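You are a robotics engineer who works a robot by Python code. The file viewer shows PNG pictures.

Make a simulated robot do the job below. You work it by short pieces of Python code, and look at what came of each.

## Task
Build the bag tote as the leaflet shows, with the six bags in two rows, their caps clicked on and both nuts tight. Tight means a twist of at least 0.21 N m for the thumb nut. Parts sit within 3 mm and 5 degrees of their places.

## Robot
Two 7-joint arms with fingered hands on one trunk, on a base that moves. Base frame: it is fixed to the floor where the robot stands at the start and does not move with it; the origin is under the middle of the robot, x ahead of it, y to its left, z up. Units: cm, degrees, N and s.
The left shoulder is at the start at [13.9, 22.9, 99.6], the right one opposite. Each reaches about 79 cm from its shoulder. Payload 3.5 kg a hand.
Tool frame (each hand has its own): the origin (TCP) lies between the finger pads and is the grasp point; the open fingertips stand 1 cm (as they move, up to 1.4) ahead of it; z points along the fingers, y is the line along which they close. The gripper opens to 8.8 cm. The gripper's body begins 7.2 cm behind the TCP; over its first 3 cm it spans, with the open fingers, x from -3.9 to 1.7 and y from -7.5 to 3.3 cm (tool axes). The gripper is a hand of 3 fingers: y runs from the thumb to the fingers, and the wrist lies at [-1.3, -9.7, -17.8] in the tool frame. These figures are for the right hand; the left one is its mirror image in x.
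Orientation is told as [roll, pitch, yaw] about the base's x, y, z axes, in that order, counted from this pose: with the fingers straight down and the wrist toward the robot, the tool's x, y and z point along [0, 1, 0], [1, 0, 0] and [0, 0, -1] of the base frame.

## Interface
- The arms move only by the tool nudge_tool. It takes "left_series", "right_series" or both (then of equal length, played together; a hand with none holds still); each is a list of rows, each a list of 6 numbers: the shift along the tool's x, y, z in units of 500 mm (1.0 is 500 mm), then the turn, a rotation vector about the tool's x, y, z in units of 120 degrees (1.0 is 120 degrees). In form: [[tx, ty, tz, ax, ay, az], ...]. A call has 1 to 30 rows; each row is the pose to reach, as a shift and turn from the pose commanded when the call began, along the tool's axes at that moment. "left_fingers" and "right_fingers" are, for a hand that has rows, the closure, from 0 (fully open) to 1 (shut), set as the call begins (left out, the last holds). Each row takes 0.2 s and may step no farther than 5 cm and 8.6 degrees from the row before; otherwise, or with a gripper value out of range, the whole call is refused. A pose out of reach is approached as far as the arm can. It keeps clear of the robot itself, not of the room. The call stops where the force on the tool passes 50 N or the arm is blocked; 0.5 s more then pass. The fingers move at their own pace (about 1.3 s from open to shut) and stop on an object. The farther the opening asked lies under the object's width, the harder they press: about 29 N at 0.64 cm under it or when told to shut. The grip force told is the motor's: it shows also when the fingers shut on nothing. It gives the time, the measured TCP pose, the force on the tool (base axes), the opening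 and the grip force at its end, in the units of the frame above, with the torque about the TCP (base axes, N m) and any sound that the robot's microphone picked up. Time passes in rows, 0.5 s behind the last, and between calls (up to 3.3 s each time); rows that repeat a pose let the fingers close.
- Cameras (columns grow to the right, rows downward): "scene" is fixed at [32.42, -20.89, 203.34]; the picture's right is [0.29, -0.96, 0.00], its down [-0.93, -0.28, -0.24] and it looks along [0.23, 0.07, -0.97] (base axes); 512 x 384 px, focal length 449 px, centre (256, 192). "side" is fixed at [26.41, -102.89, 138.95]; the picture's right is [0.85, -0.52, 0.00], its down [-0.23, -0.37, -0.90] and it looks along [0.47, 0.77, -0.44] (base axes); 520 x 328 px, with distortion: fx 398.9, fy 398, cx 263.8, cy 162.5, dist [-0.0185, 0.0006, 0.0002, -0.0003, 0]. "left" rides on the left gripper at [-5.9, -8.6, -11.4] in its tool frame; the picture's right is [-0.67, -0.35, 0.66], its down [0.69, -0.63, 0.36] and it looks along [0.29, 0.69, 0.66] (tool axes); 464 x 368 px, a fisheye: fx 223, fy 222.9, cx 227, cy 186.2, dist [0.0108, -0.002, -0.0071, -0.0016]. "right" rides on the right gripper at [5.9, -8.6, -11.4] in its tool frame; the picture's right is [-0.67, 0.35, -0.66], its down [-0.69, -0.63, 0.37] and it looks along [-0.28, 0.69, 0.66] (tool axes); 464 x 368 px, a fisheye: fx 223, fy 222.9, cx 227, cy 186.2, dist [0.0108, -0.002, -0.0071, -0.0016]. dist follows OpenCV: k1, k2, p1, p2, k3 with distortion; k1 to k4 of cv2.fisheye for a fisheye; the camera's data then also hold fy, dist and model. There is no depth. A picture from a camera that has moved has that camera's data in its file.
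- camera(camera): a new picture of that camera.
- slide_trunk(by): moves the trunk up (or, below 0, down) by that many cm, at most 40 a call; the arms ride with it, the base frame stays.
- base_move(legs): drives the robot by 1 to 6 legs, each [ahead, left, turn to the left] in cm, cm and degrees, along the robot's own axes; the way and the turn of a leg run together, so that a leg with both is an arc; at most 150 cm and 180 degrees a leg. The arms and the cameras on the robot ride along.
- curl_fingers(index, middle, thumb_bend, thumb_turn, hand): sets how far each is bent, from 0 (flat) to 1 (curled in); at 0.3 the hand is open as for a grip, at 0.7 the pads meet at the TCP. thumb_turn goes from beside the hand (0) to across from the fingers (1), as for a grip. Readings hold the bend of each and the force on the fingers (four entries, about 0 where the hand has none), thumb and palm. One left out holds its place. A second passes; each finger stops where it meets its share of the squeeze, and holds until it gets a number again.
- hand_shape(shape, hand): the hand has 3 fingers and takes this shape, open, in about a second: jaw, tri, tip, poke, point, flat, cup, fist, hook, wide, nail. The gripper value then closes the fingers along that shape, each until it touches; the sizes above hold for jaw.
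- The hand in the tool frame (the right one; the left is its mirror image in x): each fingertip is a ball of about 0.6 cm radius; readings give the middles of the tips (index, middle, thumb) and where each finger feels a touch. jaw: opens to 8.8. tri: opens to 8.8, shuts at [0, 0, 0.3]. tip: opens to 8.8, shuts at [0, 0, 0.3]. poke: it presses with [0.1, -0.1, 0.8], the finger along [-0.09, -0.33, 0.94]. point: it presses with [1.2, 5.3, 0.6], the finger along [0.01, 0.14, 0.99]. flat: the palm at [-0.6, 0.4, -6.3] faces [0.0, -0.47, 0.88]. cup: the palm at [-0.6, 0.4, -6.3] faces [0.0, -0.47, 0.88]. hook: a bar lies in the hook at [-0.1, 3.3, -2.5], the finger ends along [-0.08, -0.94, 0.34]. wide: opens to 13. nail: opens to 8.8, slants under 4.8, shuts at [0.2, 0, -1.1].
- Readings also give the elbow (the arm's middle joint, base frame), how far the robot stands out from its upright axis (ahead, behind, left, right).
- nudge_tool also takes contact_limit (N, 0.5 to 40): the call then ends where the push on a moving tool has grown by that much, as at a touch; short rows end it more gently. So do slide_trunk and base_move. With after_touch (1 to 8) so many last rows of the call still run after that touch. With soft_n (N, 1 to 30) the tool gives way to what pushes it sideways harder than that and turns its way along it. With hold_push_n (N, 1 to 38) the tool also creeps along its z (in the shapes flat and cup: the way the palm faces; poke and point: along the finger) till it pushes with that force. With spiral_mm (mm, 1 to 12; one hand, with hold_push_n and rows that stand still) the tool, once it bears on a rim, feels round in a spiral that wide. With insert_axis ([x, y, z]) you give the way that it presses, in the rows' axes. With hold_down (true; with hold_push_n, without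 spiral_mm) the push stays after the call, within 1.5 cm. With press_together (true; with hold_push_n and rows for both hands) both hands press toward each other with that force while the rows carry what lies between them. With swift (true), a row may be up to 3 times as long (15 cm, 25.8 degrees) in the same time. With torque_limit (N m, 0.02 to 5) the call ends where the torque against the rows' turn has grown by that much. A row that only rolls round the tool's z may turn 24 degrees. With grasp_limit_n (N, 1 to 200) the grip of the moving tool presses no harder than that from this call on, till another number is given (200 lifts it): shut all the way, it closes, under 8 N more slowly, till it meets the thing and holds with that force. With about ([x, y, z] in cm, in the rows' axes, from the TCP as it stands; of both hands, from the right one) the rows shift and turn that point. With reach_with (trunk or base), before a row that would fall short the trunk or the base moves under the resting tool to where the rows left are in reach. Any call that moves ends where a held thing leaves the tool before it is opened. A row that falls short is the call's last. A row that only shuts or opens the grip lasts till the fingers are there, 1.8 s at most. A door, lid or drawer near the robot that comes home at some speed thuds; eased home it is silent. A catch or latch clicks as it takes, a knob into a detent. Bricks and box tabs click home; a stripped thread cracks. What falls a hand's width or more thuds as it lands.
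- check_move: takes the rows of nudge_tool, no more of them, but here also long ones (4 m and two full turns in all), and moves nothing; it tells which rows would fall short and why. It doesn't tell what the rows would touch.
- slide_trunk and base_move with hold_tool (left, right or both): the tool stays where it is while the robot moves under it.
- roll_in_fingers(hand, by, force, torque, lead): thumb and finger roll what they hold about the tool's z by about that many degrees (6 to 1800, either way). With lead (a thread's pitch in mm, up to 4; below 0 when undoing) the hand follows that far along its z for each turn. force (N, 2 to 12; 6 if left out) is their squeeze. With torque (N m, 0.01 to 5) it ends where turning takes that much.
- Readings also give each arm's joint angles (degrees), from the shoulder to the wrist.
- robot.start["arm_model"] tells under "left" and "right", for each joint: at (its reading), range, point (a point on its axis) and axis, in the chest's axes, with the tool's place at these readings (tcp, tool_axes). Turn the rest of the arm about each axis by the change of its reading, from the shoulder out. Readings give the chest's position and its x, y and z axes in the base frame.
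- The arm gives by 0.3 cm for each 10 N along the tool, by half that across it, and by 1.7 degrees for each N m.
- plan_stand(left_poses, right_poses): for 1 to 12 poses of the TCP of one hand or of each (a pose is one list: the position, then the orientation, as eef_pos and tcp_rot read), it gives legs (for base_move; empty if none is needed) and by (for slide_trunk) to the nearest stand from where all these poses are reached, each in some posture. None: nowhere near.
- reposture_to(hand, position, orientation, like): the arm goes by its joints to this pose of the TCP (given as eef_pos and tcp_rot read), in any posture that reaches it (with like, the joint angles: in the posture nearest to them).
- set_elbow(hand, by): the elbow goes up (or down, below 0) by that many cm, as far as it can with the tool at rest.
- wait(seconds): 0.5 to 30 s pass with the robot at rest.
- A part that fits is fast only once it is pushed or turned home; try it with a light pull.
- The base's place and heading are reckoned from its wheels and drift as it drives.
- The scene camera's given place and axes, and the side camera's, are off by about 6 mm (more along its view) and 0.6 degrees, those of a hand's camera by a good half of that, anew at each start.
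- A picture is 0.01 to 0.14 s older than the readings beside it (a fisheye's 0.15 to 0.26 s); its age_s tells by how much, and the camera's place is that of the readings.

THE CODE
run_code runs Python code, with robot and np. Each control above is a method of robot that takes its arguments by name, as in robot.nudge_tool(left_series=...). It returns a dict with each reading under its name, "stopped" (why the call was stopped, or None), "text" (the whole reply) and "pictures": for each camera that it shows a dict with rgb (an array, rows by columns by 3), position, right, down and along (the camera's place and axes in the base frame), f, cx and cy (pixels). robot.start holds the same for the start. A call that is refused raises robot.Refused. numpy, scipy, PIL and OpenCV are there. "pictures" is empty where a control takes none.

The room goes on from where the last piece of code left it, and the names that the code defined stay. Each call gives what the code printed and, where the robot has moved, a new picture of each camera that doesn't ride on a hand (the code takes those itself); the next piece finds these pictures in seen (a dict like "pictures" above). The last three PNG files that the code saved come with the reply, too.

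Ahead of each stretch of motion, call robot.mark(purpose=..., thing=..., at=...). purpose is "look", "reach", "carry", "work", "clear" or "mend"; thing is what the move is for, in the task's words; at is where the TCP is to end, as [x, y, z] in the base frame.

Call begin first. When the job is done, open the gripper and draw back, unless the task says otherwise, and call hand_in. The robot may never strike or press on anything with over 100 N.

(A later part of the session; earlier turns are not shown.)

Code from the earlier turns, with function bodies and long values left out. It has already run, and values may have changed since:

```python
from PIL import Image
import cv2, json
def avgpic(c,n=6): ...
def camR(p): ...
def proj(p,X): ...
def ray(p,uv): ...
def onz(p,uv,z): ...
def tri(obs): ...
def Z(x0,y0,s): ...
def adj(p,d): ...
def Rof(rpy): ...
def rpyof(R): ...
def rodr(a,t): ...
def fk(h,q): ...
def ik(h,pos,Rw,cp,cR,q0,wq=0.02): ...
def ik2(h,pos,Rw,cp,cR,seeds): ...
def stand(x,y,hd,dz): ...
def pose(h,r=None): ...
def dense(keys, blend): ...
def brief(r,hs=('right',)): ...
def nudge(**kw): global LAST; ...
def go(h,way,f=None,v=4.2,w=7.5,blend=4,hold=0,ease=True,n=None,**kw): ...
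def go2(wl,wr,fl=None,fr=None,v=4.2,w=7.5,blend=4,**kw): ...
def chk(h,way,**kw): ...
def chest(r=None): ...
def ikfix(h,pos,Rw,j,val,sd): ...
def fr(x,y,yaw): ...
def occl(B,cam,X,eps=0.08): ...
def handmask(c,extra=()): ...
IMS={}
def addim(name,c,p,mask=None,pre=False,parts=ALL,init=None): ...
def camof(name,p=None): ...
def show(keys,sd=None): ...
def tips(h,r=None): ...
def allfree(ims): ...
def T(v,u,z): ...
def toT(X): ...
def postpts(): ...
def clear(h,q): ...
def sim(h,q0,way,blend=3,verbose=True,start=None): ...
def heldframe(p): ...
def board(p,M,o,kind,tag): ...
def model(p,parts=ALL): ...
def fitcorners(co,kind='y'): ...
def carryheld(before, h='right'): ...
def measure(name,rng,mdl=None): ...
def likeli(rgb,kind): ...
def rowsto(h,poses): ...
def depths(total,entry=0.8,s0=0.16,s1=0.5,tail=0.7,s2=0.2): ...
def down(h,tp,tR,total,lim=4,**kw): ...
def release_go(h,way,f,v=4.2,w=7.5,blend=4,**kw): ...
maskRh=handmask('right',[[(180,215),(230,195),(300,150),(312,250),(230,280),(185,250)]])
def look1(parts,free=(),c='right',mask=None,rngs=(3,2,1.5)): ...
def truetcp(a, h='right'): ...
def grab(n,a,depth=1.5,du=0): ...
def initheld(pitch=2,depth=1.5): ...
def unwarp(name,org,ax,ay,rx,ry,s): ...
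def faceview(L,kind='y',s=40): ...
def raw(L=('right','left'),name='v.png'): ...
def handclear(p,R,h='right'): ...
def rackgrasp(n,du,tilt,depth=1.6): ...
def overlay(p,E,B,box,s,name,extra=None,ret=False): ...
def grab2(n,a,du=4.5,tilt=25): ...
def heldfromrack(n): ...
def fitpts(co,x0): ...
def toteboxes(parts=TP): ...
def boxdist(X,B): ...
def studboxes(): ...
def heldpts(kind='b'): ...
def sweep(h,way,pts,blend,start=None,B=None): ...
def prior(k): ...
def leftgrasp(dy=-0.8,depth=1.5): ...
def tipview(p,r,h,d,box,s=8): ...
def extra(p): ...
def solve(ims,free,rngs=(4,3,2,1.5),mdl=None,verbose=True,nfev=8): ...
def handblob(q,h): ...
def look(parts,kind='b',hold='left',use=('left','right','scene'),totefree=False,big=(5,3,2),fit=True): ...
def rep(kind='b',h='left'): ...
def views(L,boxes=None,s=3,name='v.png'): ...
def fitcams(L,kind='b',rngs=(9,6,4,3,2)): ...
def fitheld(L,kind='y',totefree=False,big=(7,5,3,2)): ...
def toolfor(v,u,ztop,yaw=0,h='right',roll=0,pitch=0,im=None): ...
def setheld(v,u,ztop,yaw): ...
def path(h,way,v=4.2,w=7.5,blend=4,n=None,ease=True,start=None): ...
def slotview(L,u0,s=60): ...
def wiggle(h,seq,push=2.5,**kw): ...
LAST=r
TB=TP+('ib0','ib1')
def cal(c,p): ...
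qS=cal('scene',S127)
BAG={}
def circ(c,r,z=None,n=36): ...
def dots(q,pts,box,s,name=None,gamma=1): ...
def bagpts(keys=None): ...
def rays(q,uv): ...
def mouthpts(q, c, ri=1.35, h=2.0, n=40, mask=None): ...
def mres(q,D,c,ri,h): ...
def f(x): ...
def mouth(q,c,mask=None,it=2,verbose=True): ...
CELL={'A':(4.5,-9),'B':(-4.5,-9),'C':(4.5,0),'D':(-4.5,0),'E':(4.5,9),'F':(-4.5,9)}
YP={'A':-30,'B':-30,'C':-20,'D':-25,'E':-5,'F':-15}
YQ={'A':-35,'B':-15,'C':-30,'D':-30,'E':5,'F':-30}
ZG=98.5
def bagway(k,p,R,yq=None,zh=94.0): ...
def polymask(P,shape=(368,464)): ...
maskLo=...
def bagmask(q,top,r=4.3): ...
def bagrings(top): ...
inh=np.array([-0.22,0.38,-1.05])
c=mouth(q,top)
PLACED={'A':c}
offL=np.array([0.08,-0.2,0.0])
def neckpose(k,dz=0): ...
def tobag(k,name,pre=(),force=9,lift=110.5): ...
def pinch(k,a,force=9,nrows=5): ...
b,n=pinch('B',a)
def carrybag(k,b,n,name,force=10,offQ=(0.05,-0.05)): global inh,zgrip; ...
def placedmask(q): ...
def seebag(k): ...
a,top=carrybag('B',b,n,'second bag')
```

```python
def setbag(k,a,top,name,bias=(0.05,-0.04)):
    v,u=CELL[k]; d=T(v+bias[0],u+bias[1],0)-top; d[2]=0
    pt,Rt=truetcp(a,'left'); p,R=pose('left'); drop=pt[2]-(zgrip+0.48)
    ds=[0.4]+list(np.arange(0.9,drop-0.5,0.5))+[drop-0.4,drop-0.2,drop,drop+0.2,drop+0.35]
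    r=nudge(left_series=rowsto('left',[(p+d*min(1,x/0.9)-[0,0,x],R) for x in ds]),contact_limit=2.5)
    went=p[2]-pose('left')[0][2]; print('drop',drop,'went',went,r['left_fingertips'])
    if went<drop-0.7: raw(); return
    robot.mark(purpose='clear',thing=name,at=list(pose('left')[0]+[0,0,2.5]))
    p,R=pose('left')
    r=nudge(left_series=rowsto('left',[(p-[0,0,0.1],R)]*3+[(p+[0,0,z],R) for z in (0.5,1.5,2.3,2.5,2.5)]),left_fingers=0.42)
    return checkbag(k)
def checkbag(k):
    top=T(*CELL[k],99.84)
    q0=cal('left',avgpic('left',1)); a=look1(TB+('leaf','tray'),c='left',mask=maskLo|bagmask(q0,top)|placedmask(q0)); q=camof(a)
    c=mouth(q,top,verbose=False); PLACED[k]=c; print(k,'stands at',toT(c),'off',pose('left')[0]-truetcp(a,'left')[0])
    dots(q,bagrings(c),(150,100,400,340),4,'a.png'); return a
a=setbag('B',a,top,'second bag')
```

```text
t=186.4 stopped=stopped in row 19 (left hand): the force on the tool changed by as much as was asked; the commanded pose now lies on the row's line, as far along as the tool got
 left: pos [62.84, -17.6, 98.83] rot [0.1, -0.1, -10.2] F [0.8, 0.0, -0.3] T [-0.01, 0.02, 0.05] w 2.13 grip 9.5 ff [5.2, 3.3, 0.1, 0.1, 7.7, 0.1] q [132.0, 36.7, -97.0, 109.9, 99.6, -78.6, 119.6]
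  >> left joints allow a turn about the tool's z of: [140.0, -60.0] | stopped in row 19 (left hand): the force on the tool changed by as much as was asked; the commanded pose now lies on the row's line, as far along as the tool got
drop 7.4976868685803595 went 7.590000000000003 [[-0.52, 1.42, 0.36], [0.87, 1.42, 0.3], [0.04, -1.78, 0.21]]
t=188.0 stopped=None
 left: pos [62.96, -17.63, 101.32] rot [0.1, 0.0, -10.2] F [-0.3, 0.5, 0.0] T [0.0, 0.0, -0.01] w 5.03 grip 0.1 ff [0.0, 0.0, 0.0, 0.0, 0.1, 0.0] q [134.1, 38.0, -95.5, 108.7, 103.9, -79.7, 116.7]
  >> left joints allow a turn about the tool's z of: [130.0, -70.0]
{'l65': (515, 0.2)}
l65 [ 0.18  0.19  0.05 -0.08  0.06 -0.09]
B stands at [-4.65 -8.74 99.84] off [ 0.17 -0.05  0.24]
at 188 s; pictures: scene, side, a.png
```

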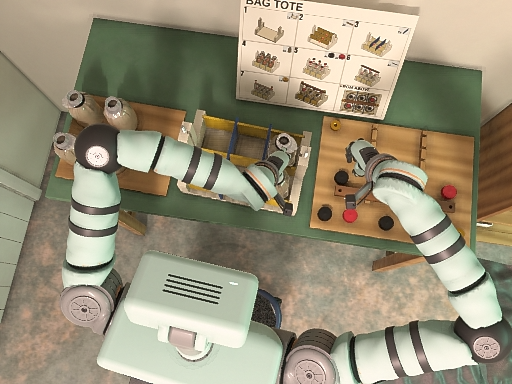

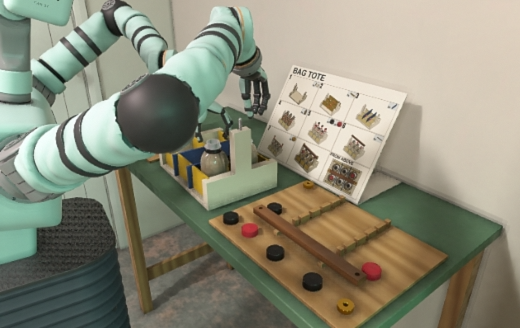

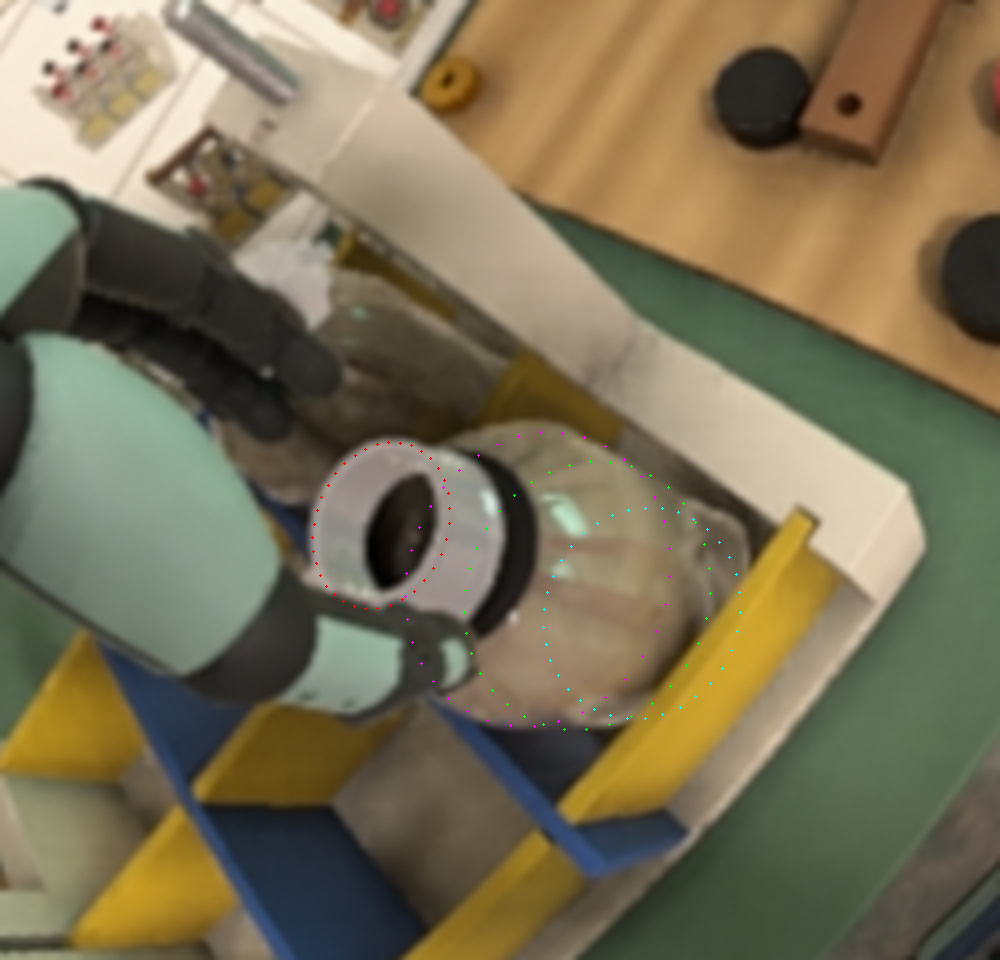

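```python
offL=np.array([0.1,-0.25,-0.1])
a=tobag('C','third bag')
b,n=pinch('C',a,force=10)
_=dots(camof(b),bagrings(BAG['C']),(180,150,380,310),5,'a.png')
```

```text
[104. 102. -93. 103. 119. -54.  16.] elbow [ 33.01  39.3  118.78] min clear [24.9 22.4 17.2 16.3] margin 28
t=192.8 stopped=None
 left: pos [69.32, 27.08, 98.28] rot [-0.1, 0.1, -19.9] F [0.3, 0.3, 0.3] T [0.05, 0.04, 0.0] w 5.03 grip 0.0 ff [0.0, 0.0, 0.0, 0.1, 0.4, 0.0] q [104.3, 102.2, -92.8, 103.7, 118.8, -54.3, 16.8]
  >> left joints allow a turn about the tool's z of: [70.0, -130.0]
{'l66': (162, 0.15)}
l66 [-0.11  0.26 -0.03 -0.14 -0.16 -0.03]
mouth [69.88 27.26 99.36] n 40 med res 0.29
neck in tool [ 0.06  0.63 -1.07] off [ 0.05 -0.34 -0.01]
t=194.9 stopped=None
 left: pos [69.38, 26.99, 98.51] rot [0.0, 0.2, -19.9] F [1.2, 0.4, 3.3] T [0.02, 0.08, 0.02] w 2.84 grip 9.9 ff [4.5, 3.2, 0.0, 0.1, 7.7, 0.0] q [104.4, 102.1, -92.7, 103.6, 119.0, -54.7, 16.8]
  >> left joints allow a turn about the tool's z of: [70.0, -130.0]
[[-0.49, 1.69, 0.36], [1.01, 1.8, 0.32], [0.05, -2.59, 0.34]] [[-0.3, 1.37, 0.29], [0.87, 1.39, 0.42], [-0.08, -2.63, 0.78]]
{'l67': (170, 0.14)}
l67 [ 0.05  0.19 -0.02 -0.09 -0.05  0.02]
mouth [69.69 27.32 99.36] n 40 med res 0.26
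neck in tool [ 0.3   0.35 -0.93] moved [-0.22  0.05  0.  ] off [ 0.12 -0.16  0.08]
at 195 s; pictures: scene, side, a.png
```

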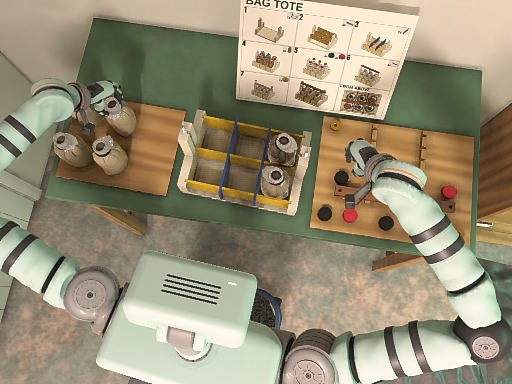

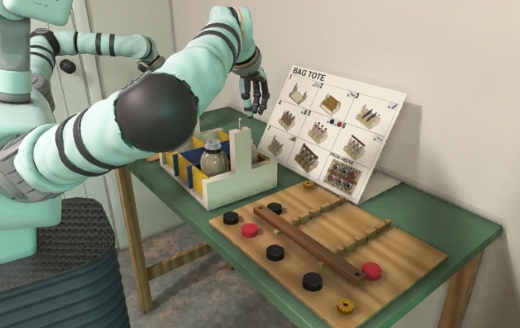

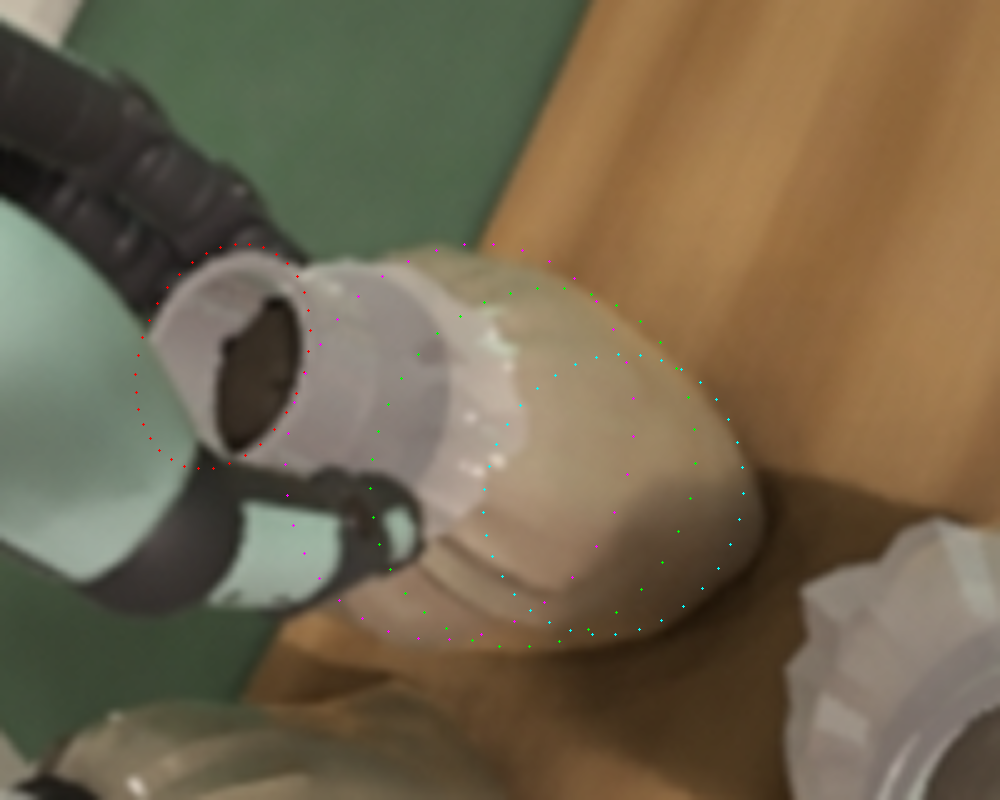

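```python
p,R=pose('left')
robot.mark(purpose='mend',thing='third bag',at=list(p+[0,0,0.4]))
ZG=98.9
tp=p+[0,0,0.42]+R@[0.05,0.1,0]
r=nudge(left_series=rowsto('left',[(p,R),(tp,R)]),left_fingers=0.5)
def pinch(k,a,force=10,nrows=5,adjz=True):
    dz=float(np.clip(truetcp(a,'left')[0][2]-ZG,-0.3,0.3)) if adjz else 0.0
    r=nudge(left_series=[[0,0,dz/50,0,0,0]]*nrows,left_fingers=1.0,grasp_limit_n=force); print(r['left_fingertips'],r.get('left_touch'))
    b=look1(TB+('leaf',),c='left',mask=IMS[a]['mask']); q=camof(b)
    pt,Rt=truetcp(b,'left'); n=mouth(q,BAG[k]); print('neck in tool',Rt.T@(n-pt),'moved',n-BAG[k],'off',pose('left')[0]-pt)
    return b,n
b,n=pinch('C',a,adjz=False)
_=dots(camof(b),bagrings(BAG['C']),(180,150,380,310),5,'a.png')
```

```text
t=196.6 stopped=None
 left: pos [69.5, 27.07, 98.79] rot [-0.1, 0.1, -19.9] F [0.0, 0.6, -0.2] T [-0.01, 0.02, -0.04] w 4.61 grip 0.1 ff [0.1, 0.0, 0.0, 0.1, 0.1, 0.0] q [104.6, 102.1, -92.4, 103.2, 119.5, -55.2, 16.6]
  >> left joints allow a turn about the tool's z of: [70.0, -130.0]
t=198.4 stopped=None
 left: pos [69.52, 27.14, 98.91] rot [-0.1, 0.3, -19.9] F [0.9, 0.2, 3.0] T [0.02, 0.1, -0.01] w 2.07 grip 9.9 ff [5.8, 3.1, 0.0, 0.0, 10.5, 0.0] q [104.8, 101.9, -92.4, 103.0, 119.7, -55.6, 16.8]
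  >> left joints allow a turn about the tool's z of: [70.0, -130.0]
[[-0.52, 1.44, 0.28], [0.98, 1.57, 0.28], [0.04, -1.99, 0.29]] [[-0.42, 1.1, 0.26], [0.89, 1.22, 0.26], [0.02, -1.92, 0.58]]
{'l68': (176, 0.15)}
l68 [ 0.09  0.13 -0.1  -0.04 -0.05  0.05]
mouth [69.64 27.45 99.36] n 40 med res 0.44
neck in tool [ 0.31  0.19 -0.48] moved [-0.27  0.18  0.  ] off [ 0.17 -0.08  0.03]
at 198 s; pictures: scene, side, a.png
```

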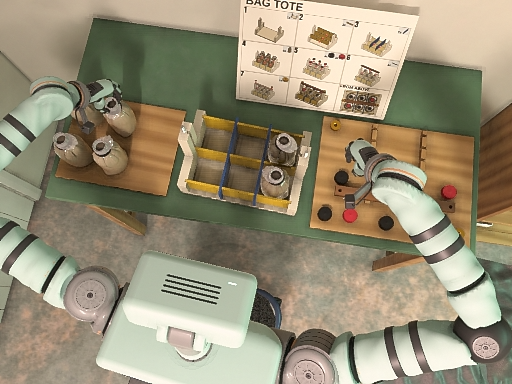

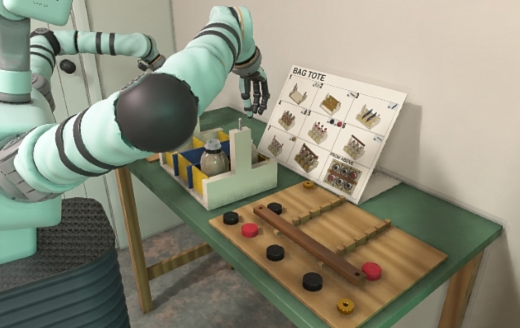

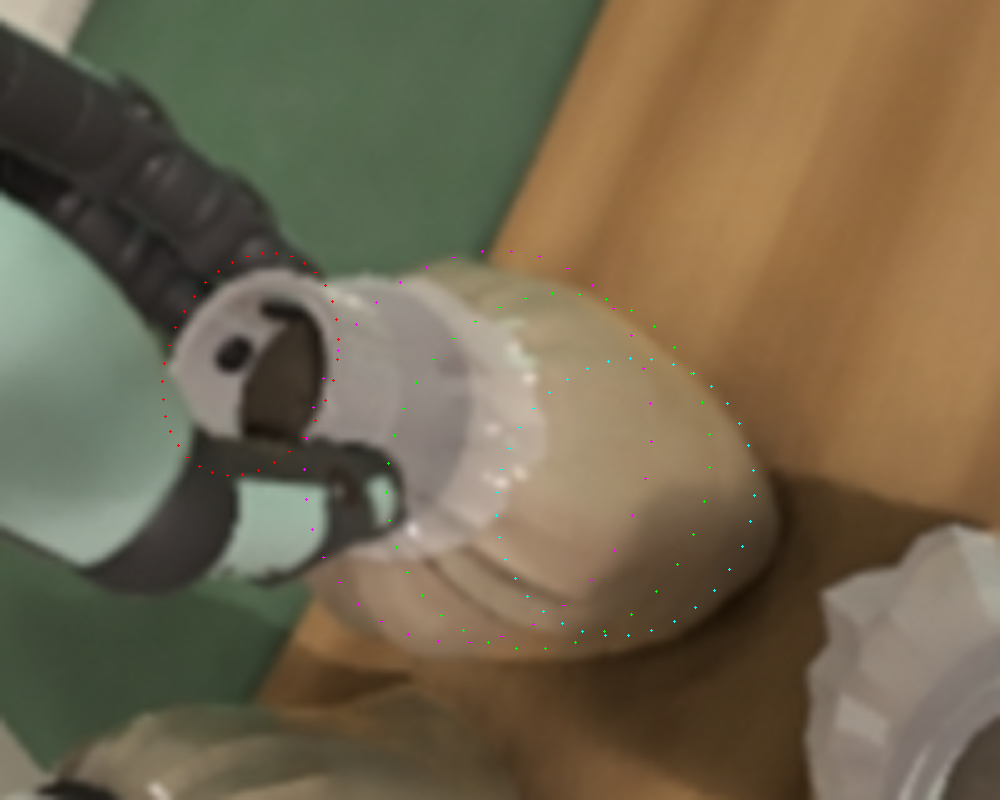

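```python
n=BAG['C']+[-0.2,0.1,0]
a,top=carrybag('C',b,n,'third bag',force=11)
```

```text
held clearance [16.1 16.1 16.1 16.1 16.  15.2 13.9 12.6 11.2  9.9  8.5  7.2  5.8  4.5  3.3  2.3  2.   2.   2.   2.   2.   2.   1.9  1.8  1.7  1.6  1.5  1.5  1.5  1.5] {'knuckle': 10.2, 'palm': 8.7, 'flange': 10.2, 'wrist': 14.2, 'cam': 10.6}
t=203.2 stopped=None
 left: pos [71.24, -8.1, 107.15] rot [-0.2, -0.1, -29.8] F [0.5, 0.3, -1.5] T [-0.02, 0.0, -0.03] w 1.57 grip 11.2 ff [7.0, 3.1, 0.0, 0.1, 10.3, 0.0] q [125.3, 57.0, -89.1, 99.1, 111.7, -68.5, 62.9]
  >> left joints allow a turn about the tool's z of: [90.0, -100.0]
[[-0.56, 1.2, 0.29], [0.96, 1.39, 0.46], [-0.05, -1.86, 0.28]] [[-0.42, 0.92, 0.41], [0.8, 0.97, 0.4], [0.14, -1.51, 0.23]]
{'l69': (520, 0.18)}
l69 [ 0.04  0.1  -0.12 -0.09  0.01  0.11]
off [ 0.14 -0.11 -0.01] neck by old grip [  4.43   0.12 107.65] by mouth [  4.4    0.13 107.65]
{'r70': (422, 0.18)}
r70 [-0.12  0.03 -0.11  0.04  0.06  0.05]
at 203 s; pictures: scene, side, a.png
```

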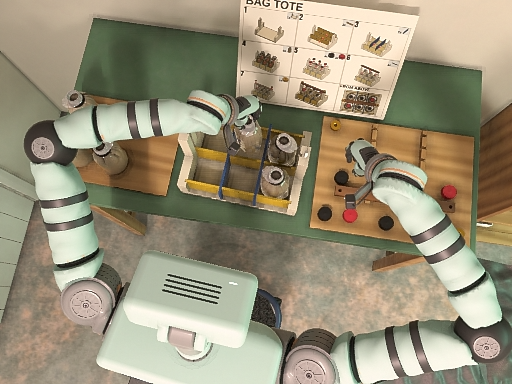

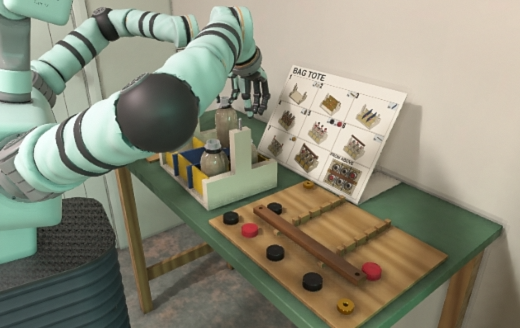

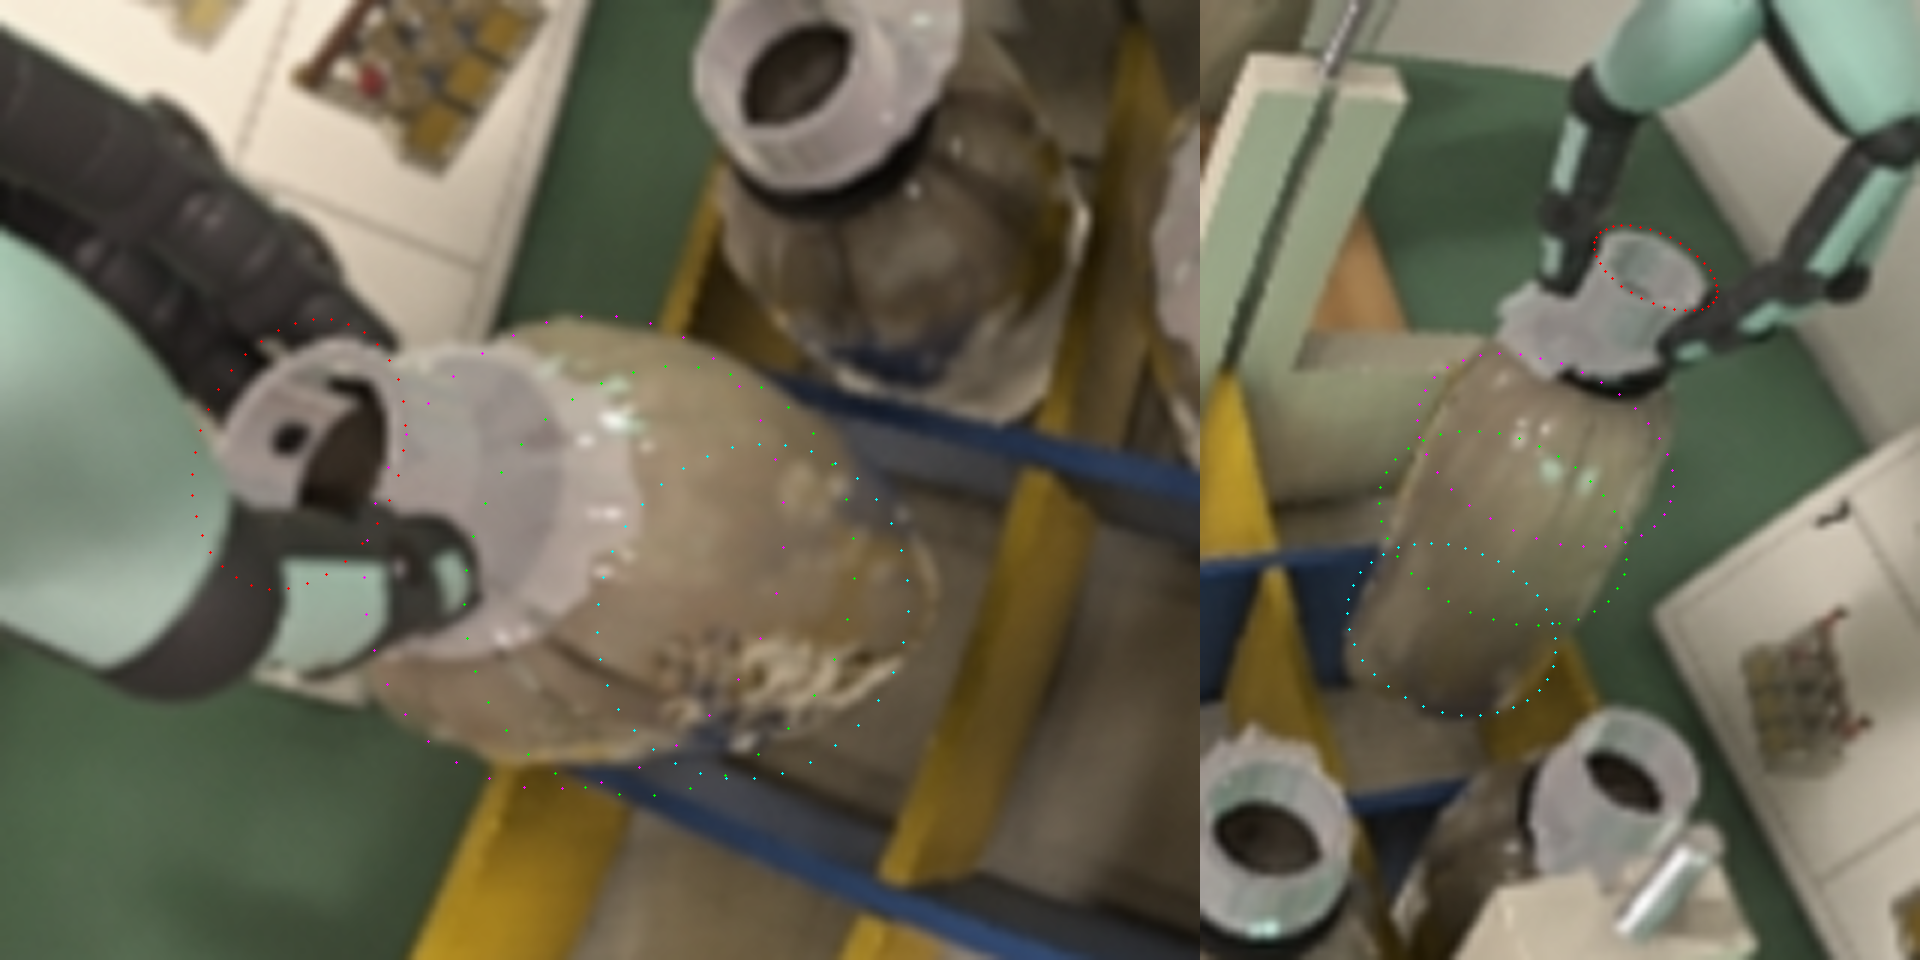

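```python
a=setbag('C',a,top,'third bag',bias=(0.17,-0.02))
sc=cal('scene',avgpic('scene',4))
for k in 'AB': print(k,toT(mouth(sc,PLACED[k],verbose=False)),toT(mouth(camof(a),PLACED[k],verbose=False)))
```

```text
t=207.1 stopped=stopped in row 17 (left hand): the force on the tool changed by as much as was asked; the commanded pose now lies on the row's line, as far along as the tool got
 left: pos [71.5, -8.37, 99.53] rot [-0.2, 0.0, -29.8] F [-0.9, -1.0, -1.3] T [-0.01, 0.03, 0.0] w 1.56 grip 11.4 ff [7.1, 3.0, 0.0, 0.0, 10.6, 0.0] q [117.9, 55.3, -91.5, 103.3, 98.5, -61.8, 68.2]
  >> left joints allow a turn about the tool's z of: [100.0, -110.0] | stopped in row 17 (left hand): the force on the tool changed by as much as was asked; the commanded pose now lies on the row's line, as far along as the tool got
drop 7.804763530155228 went 7.6200000000000045 [[-0.56, 1.2, 0.29], [0.87, 1.38, 0.27], [-0.14, -1.8, 0.27]]
t=208.7 stopped=None
 left: pos [71.56, -8.26, 102.21] rot [-0.2, -0.1, -29.8] F [0.0, -0.1, 0.5] T [-0.01, -0.02, 0.03] w 5.26 grip 0.1 ff [0.1, 0.0, 0.0, 0.0, 0.0, 0.0] q [120.0, 56.0, -90.3, 102.1, 102.8, -64.1, 66.4]
  >> left joints allow a turn about the tool's z of: [100.0, -110.0]
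{'l71': (451, 0.18)}
l71 [0.2  0.2  0.09 0.07 0.01 0.04]
C stands at [ 4.75 -0.2  99.84] off [ 0.09 -0.07  0.26]
A [ 4.42 -8.84 99.84] [ 4.41 -8.84 99.84]
B [-4.66 -8.75 99.84] [-4.63 -8.73 99.84]
at 209 s; pictures: scene, side, a.png
```

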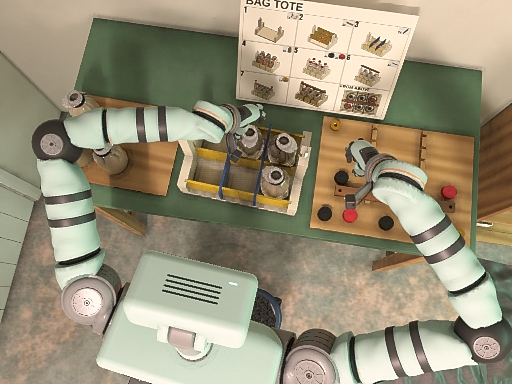

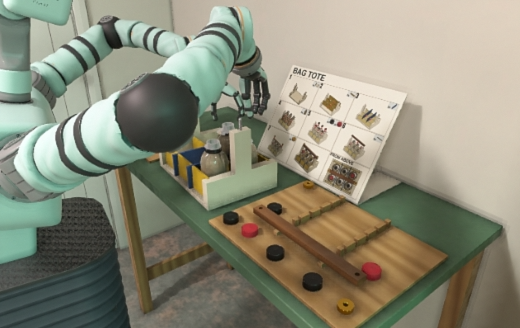

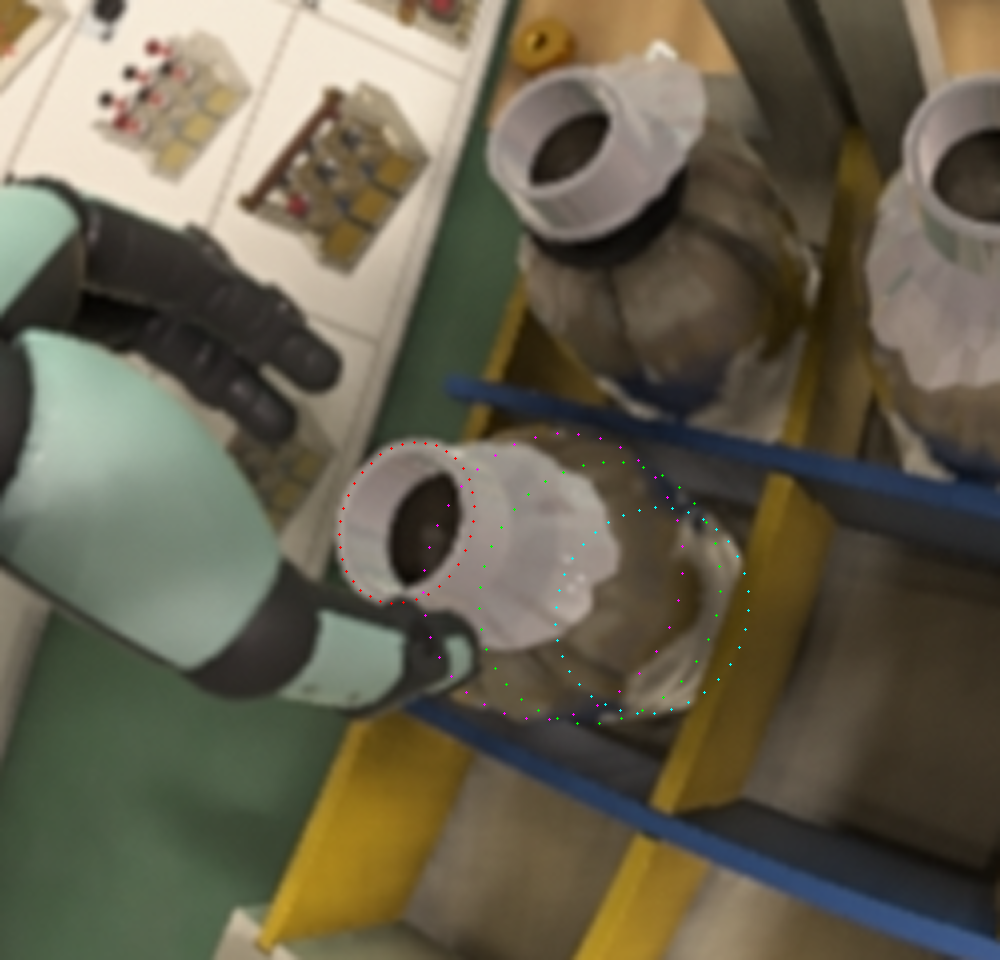

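```python
def topview(q,c,z,half=5,s=40):
    g=np.arange(-half,half,1/s); X,Y=np.meshgrid(g,g)
    P=np.c_[c[0]-Y.ravel(),c[1]-X.ravel(),np.full(X.size,z)]; uv=proj(q,P).astype(np.float32).reshape(*X.shape,2)
    return cv2.remap(q['rgb'],uv[...,0],uv[...,1],cv2.INTER_CUBIC)
sc=cal('scene',avgpic('scene',4))
rows=[np.hstack([topview(q,BAG[k],97.8) for k in 'DEF']) for q in (qS,sc,camof('l66'))]
Image.fromarray(np.vstack(rows)).save('a.png')
for y in (25,-85,-25):
    YP['D']=y; g,Rg=neckpose('D'); p,R=pose('left')
    q=sim('left',LAST['left_joint angles'],[(np.r_[p[:2],110.5],R),(np.r_[g[:2],110.5],Rg),(g,Rg)],blend=4)
    w=bagway('D',g,Rg); sim('left',q,w+[(T(*CELL['D'],99.4),w[-1][1])],start=(g,Rg))
```

```text
[ 130.  117. -112.  137.   95.  -88.  100.] elbow [ 25.61  40.7  117.99] min clear [22.4 17.1 15.  13.9] margin 7
[123.  60. -93. 123.  93. -66.  87.] elbow [ 48.8   24.92 124.17] min clear [23.4 17.7 14.5 13.6] margin 7
[ 93. 108. -83. 101. 169. -90. -52.] elbow [ 29.88  40.2  118.67] min clear [22.4 17.1 15.  13.9] margin -14
[118.  60. -87. 123.  94. -71.  88.] elbow [ 49.49  25.45 122.23] min clear [22.3 17.3 14.5 13.6] margin -12
[ 115.  123. -101.  125.  120.  -59.   14.] elbow [ 22.13  40.63 117.66] min clear [22.4 17.2 15.  13.9] margin 19
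[120.  60. -89. 123.  94. -69.  88.] elbow [ 49.23  25.26 122.99] min clear [22.7 17.5 14.5 13.6] margin 11
at 209 s; pictures: a.png
```

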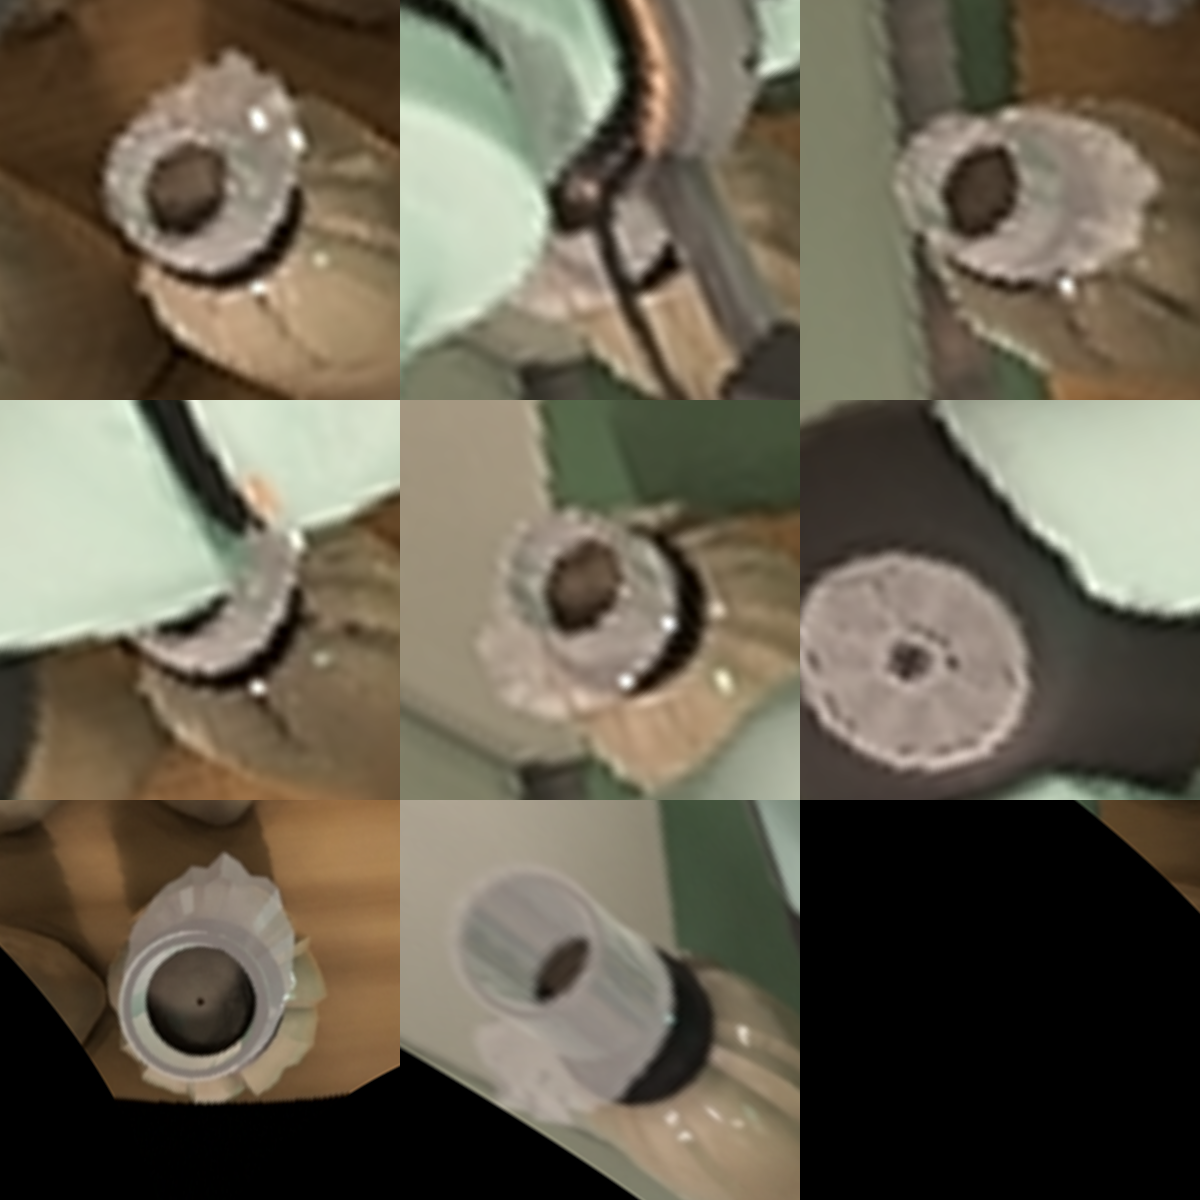

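```python
YP.update(D=-60,E=15,F=-5); ZG=98.85; offL=np.array([0.13,-0.2,0.0])
g,Rg=neckpose('D'); p,R=pose('left')
q=sim('left',LAST['left_joint angles'],[(np.r_[p[:2],110.5],R),(np.r_[g[:2],110.5],Rg),(g,Rg)],blend=4)
chk('left',[(np.r_[p[:2],110.5],R),(np.r_[g[:2],110.5],Rg),(g,Rg)])
a=tobag('D','fourth bag')
b,n=pinch('D',a,force=10)
_=dots(camof(b),bagrings(BAG['D']),(180,150,380,310),5,'a.png')
```

```text
[102. 116. -92. 111. 154. -70. -35.] elbow [ 25.78  40.47 118.95] min clear [22.4 17.1 15.  13.9] margin 2
left check: every row is in reach
left fingertips at the last pose, as now bent (base frame): [[59.4, 23.4, 98.6], [60.5, 24.2, 98.5], [56.5, 29.3, 98.6]]
[102. 115. -92. 111. 154. -70. -35.] elbow [ 25.95  40.46 118.96] min clear [22.4 17.1 15.  13.9] margin 2
t=213.0 stopped=None
 left: pos [58.25, 26.35, 98.93] rot [0.3, 0.2, -60.1] F [-0.5, 0.3, 0.4] T [0.01, -0.02, 0.01] w 5.26 grip 0.1 ff [0.0, 0.0, 0.0, 0.0, 0.1, 0.1] q [95.8, 115.3, -85.7, 111.2, 154.5, -69.0, -35.1]
  >> left joints allow a turn about the tool's z of: [10.0, -130.0]
{'l72': (379, 0.25)}
l72 [-0.01  0.37 -0.23 -0.13 -0.01  0.06]
mouth [58.29 26.24 99.36] n 40 med res 0.17
neck in tool [-0.24  0.52 -0.41] off [ 0.01 -0.47 -0.02]
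t=214.5 stopped=None
 left: pos [58.39, 26.35, 98.89] rot [0.3, 0.1, -60.1] F [1.1, -0.6, 1.4] T [0.02, -0.02, 0.02] w 2.56 grip 0.1 ff [0.6, 2.0, 0.0, 0.0, 1.1, 0.0] q [95.7, 115.2, -85.7, 111.3, 154.4, -68.6, -35.2]
  >> left joints allow a turn about the tool's z of: [10.0, -130.0]
[[-0.5, 1.39, 0.49], [0.88, 1.47, 0.44], [0.03, -2.71, 0.25]] [[-0.43, 0.87, 0.4], [0.6, 1.43, 1.03], [-0.15, -2.09, 0.34]]
{'l73': (375, 0.25)}
l73 [ 0.02  0.34 -0.28 -0.16  0.01  0.11]
mouth [58.65 25.59 99.36] n 40 med res 5.58
neck in tool [-0.33  1.23 -0.44] moved [ 0.29 -0.59  0.  ] off [ 0.07 -0.47 -0.04]
at 214 s; pictures: scene, side, a.png
```

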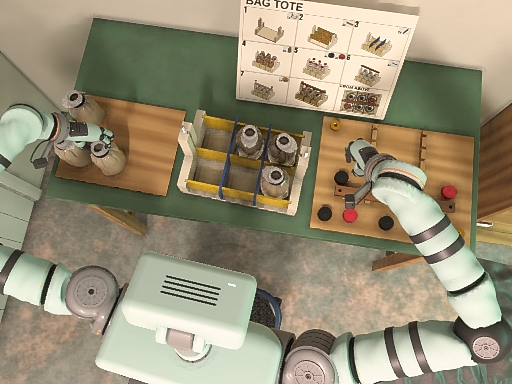

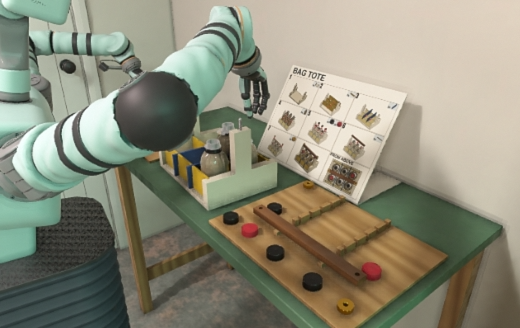

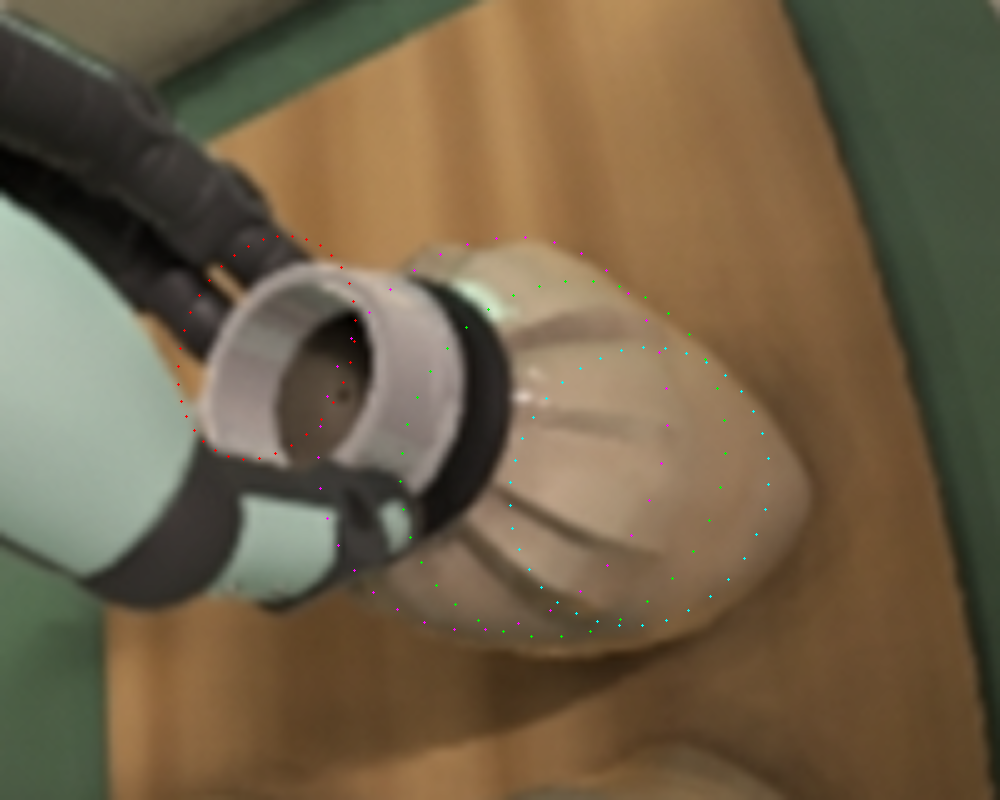

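```python
r=nudge(left_series=[[0]*6]*2,left_fingers=1.0,grasp_limit_n=10); print(r['left_fingertips'],r.get('left_touch'))
b=look1(TB+('leaf',),c='left',mask=IMS[a]['mask']); q=camof(b)
pt,Rt=truetcp(b,'left'); n=mouth(q,pt+Rt@[0.15,0.15,-0.45]*[1,1,0]+[0,0,0]*np.ones(3) if False else np.r_[(pt+Rt@[0.15,0.15,0])[:2],99.36]); print('neck in tool',Rt.T@(n-pt),'moved',n-BAG['D'],'off',pose('left')[0]-pt)
_=dots(q,bagrings(BAG['D'])+[circ(n,1.6)],(180,150,380,310),5,'a.png')
```

```text
t=215.4 stopped=None
 left: pos [58.3, 26.23, 99.03] rot [0.3, 0.2, -60.1] F [-0.1, -0.6, 1.7] T [0.04, 0.01, -0.06] w 2.1 grip 9.4 ff [4.9, 2.9, 0.1, 0.0, 7.2, 0.1] q [95.7, 115.2, -85.7, 111.3, 154.4, -68.7, -35.2]
  >> left joints allow a turn about the tool's z of: [10.0, -130.0]
[[-0.51, 1.36, 0.3], [0.94, 0.91, 0.22], [0.11, -2.37, 0.21]] [[-0.38, 0.85, 0.33], [0.73, 0.57, 0.31], [-0.08, -1.93, 0.28]]
{'l74': (382, 0.23)}
l74 [ 0.02  0.33 -0.23 -0.18 -0.01  0.11]
mouth [57.85 25.95 99.36] n 35 med res 5.99
neck in tool [-0.71  0.42 -0.33] moved [-0.5  -0.23  0.  ] off [ 0.04 -0.44 -0.01]
at 215 s; pictures: scene, side, a.png
```

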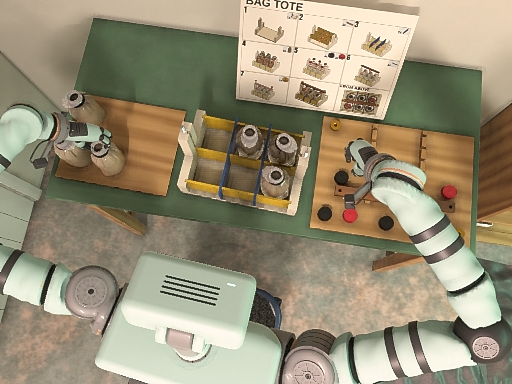

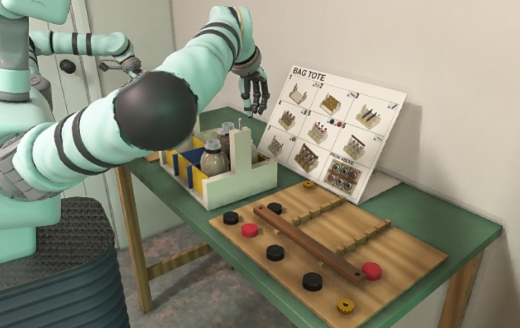

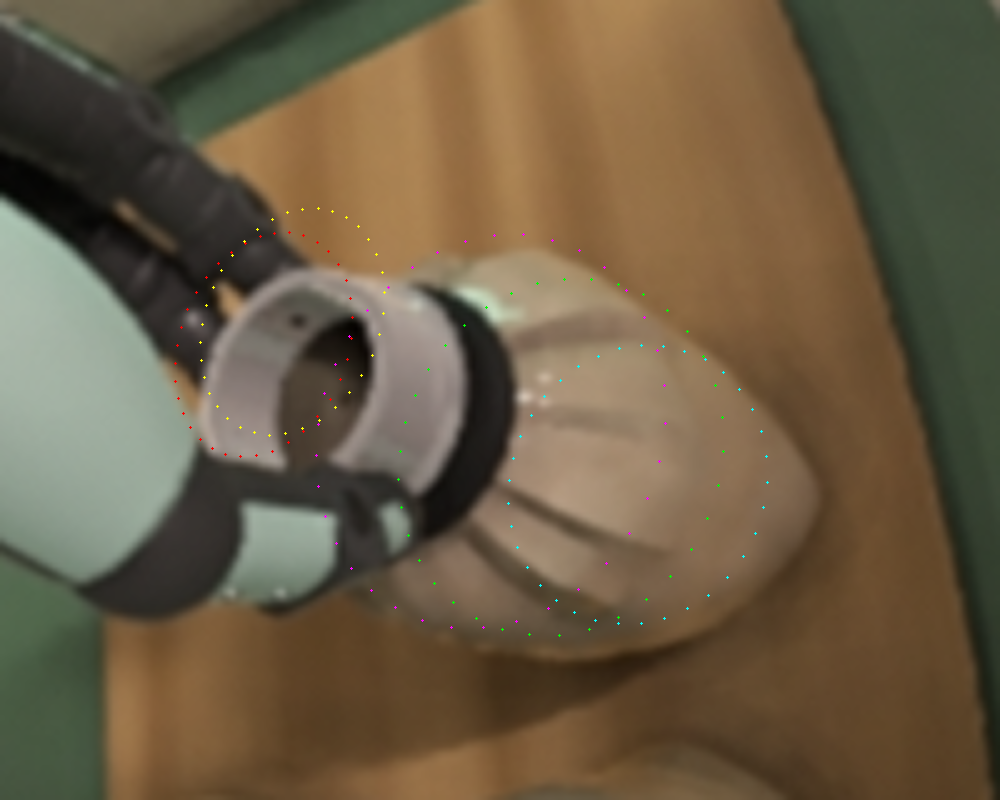

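```python
def flowcmp(n0,n1,box=(180,150,380,310),s=5,name='a.png'):
    x0,y0,x1,y1=box; ims=[cv2.resize(np.ascontiguousarray(IMS[n]['p']['rgb'][y0:y1,x0:x1]),None,fx=s,fy=s,interpolation=cv2.INTER_CUBIC) for n in (n0,n1)]
    e=cv2.Canny(cv2.GaussianBlur(ims[0],(0,0),3),6,14); o=ims[1].copy(); o[e>0]=(0,255,255)
    Image.fromarray(o).save(name)
flowcmp(a,b,s=6)
```

```text
at 215 s; pictures: a.png
```

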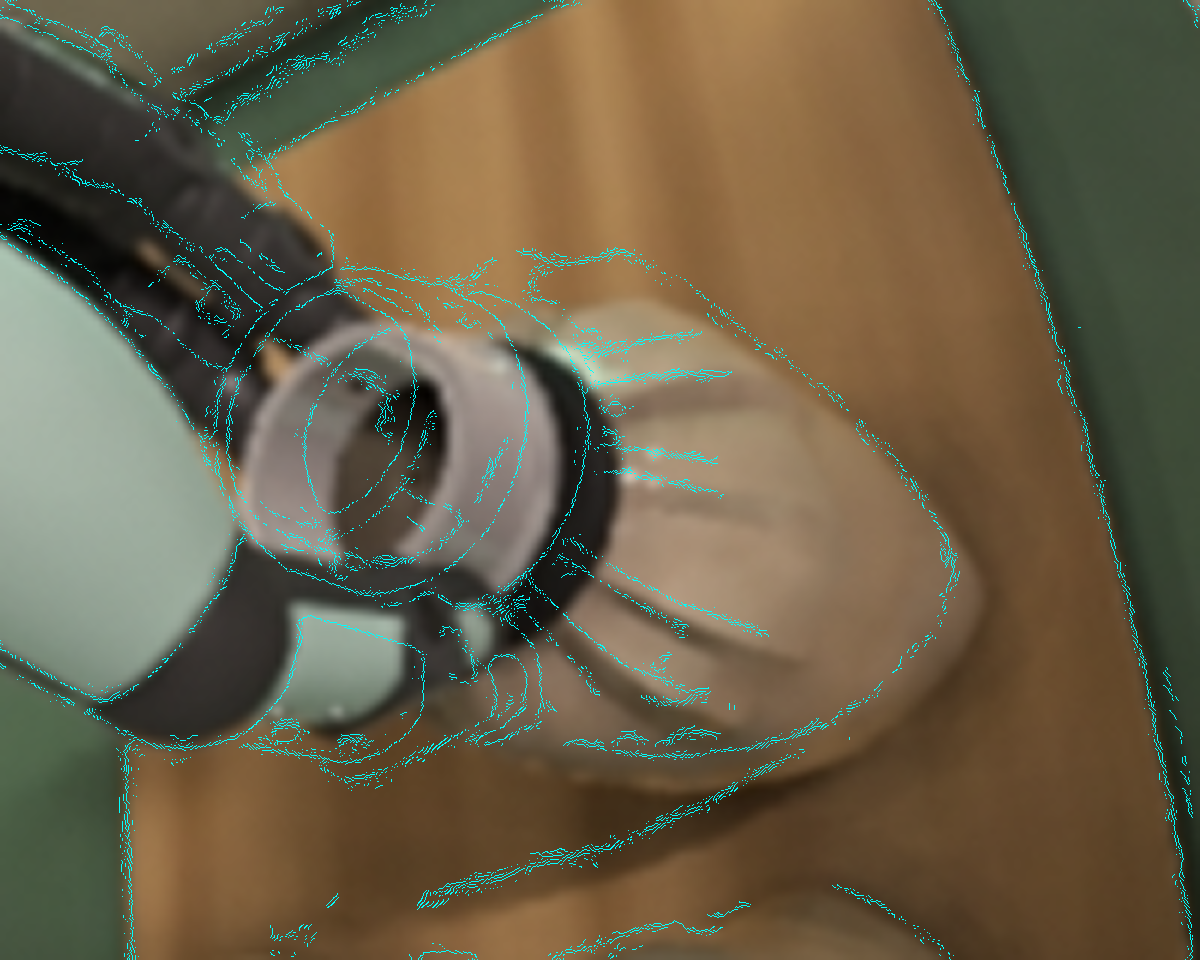

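```python
n=pt+Rt@[-0.33,-0.14,0]; n[2]=99.36
YQ['D']=-35
a,top=carrybag('D',b,n,'fourth bag',force=10)
flowcmp(b,a,s=6,name='b.png')
```

```text
held clearance [16.1 16.1 16.1 16.1 15.9 15.1 13.8 12.3 10.9  9.5  8.1  6.7  5.3  4.   2.8  2.1  2.   2.   2.   2.   2.   1.9  1.9  1.8  1.6  1.5  1.4  1.4  1.4] {'knuckle': 6.9, 'palm': 10.6, 'flange': 13.6, 'wrist': 17.7, 'cam': 19.4}
t=220.4 stopped=None
 left: pos [62.95, -8.32, 107.09] rot [0.5, 0.2, -35.0] F [-0.1, 0.4, -2.2] T [-0.04, -0.07, 0.04] w 1.92 grip 10.2 ff [5.0, 3.4, 0.0, 0.0, 7.3, 0.0] q [125.4, 62.9, -83.3, 116.6, 110.9, -72.5, 72.1]
  >> left joints allow a turn about the tool's z of: [90.0, -100.0]
[[-0.51, 1.11, 0.34], [0.95, 0.77, 0.28], [-0.02, -2.2, 0.2]] [[-0.34, 0.77, 0.27], [0.82, 0.5, 0.39], [-0.11, -1.82, 0.18]]
{'l75': (496, 0.19)}
l75 [ 0.03  0.23 -0.11  0.03 -0.   -0.06]
off [ 0.13 -0.21  0.03] neck by old grip [ -4.53   0.3  107.38] by mouth [ -4.54   0.41 107.38]
{'r76': (302, 0.17)}
r76 [-0.15  0.11 -0.06 -0.    0.08  0.  ]
at 220 s; pictures: scene, side, a.png, b.png
```

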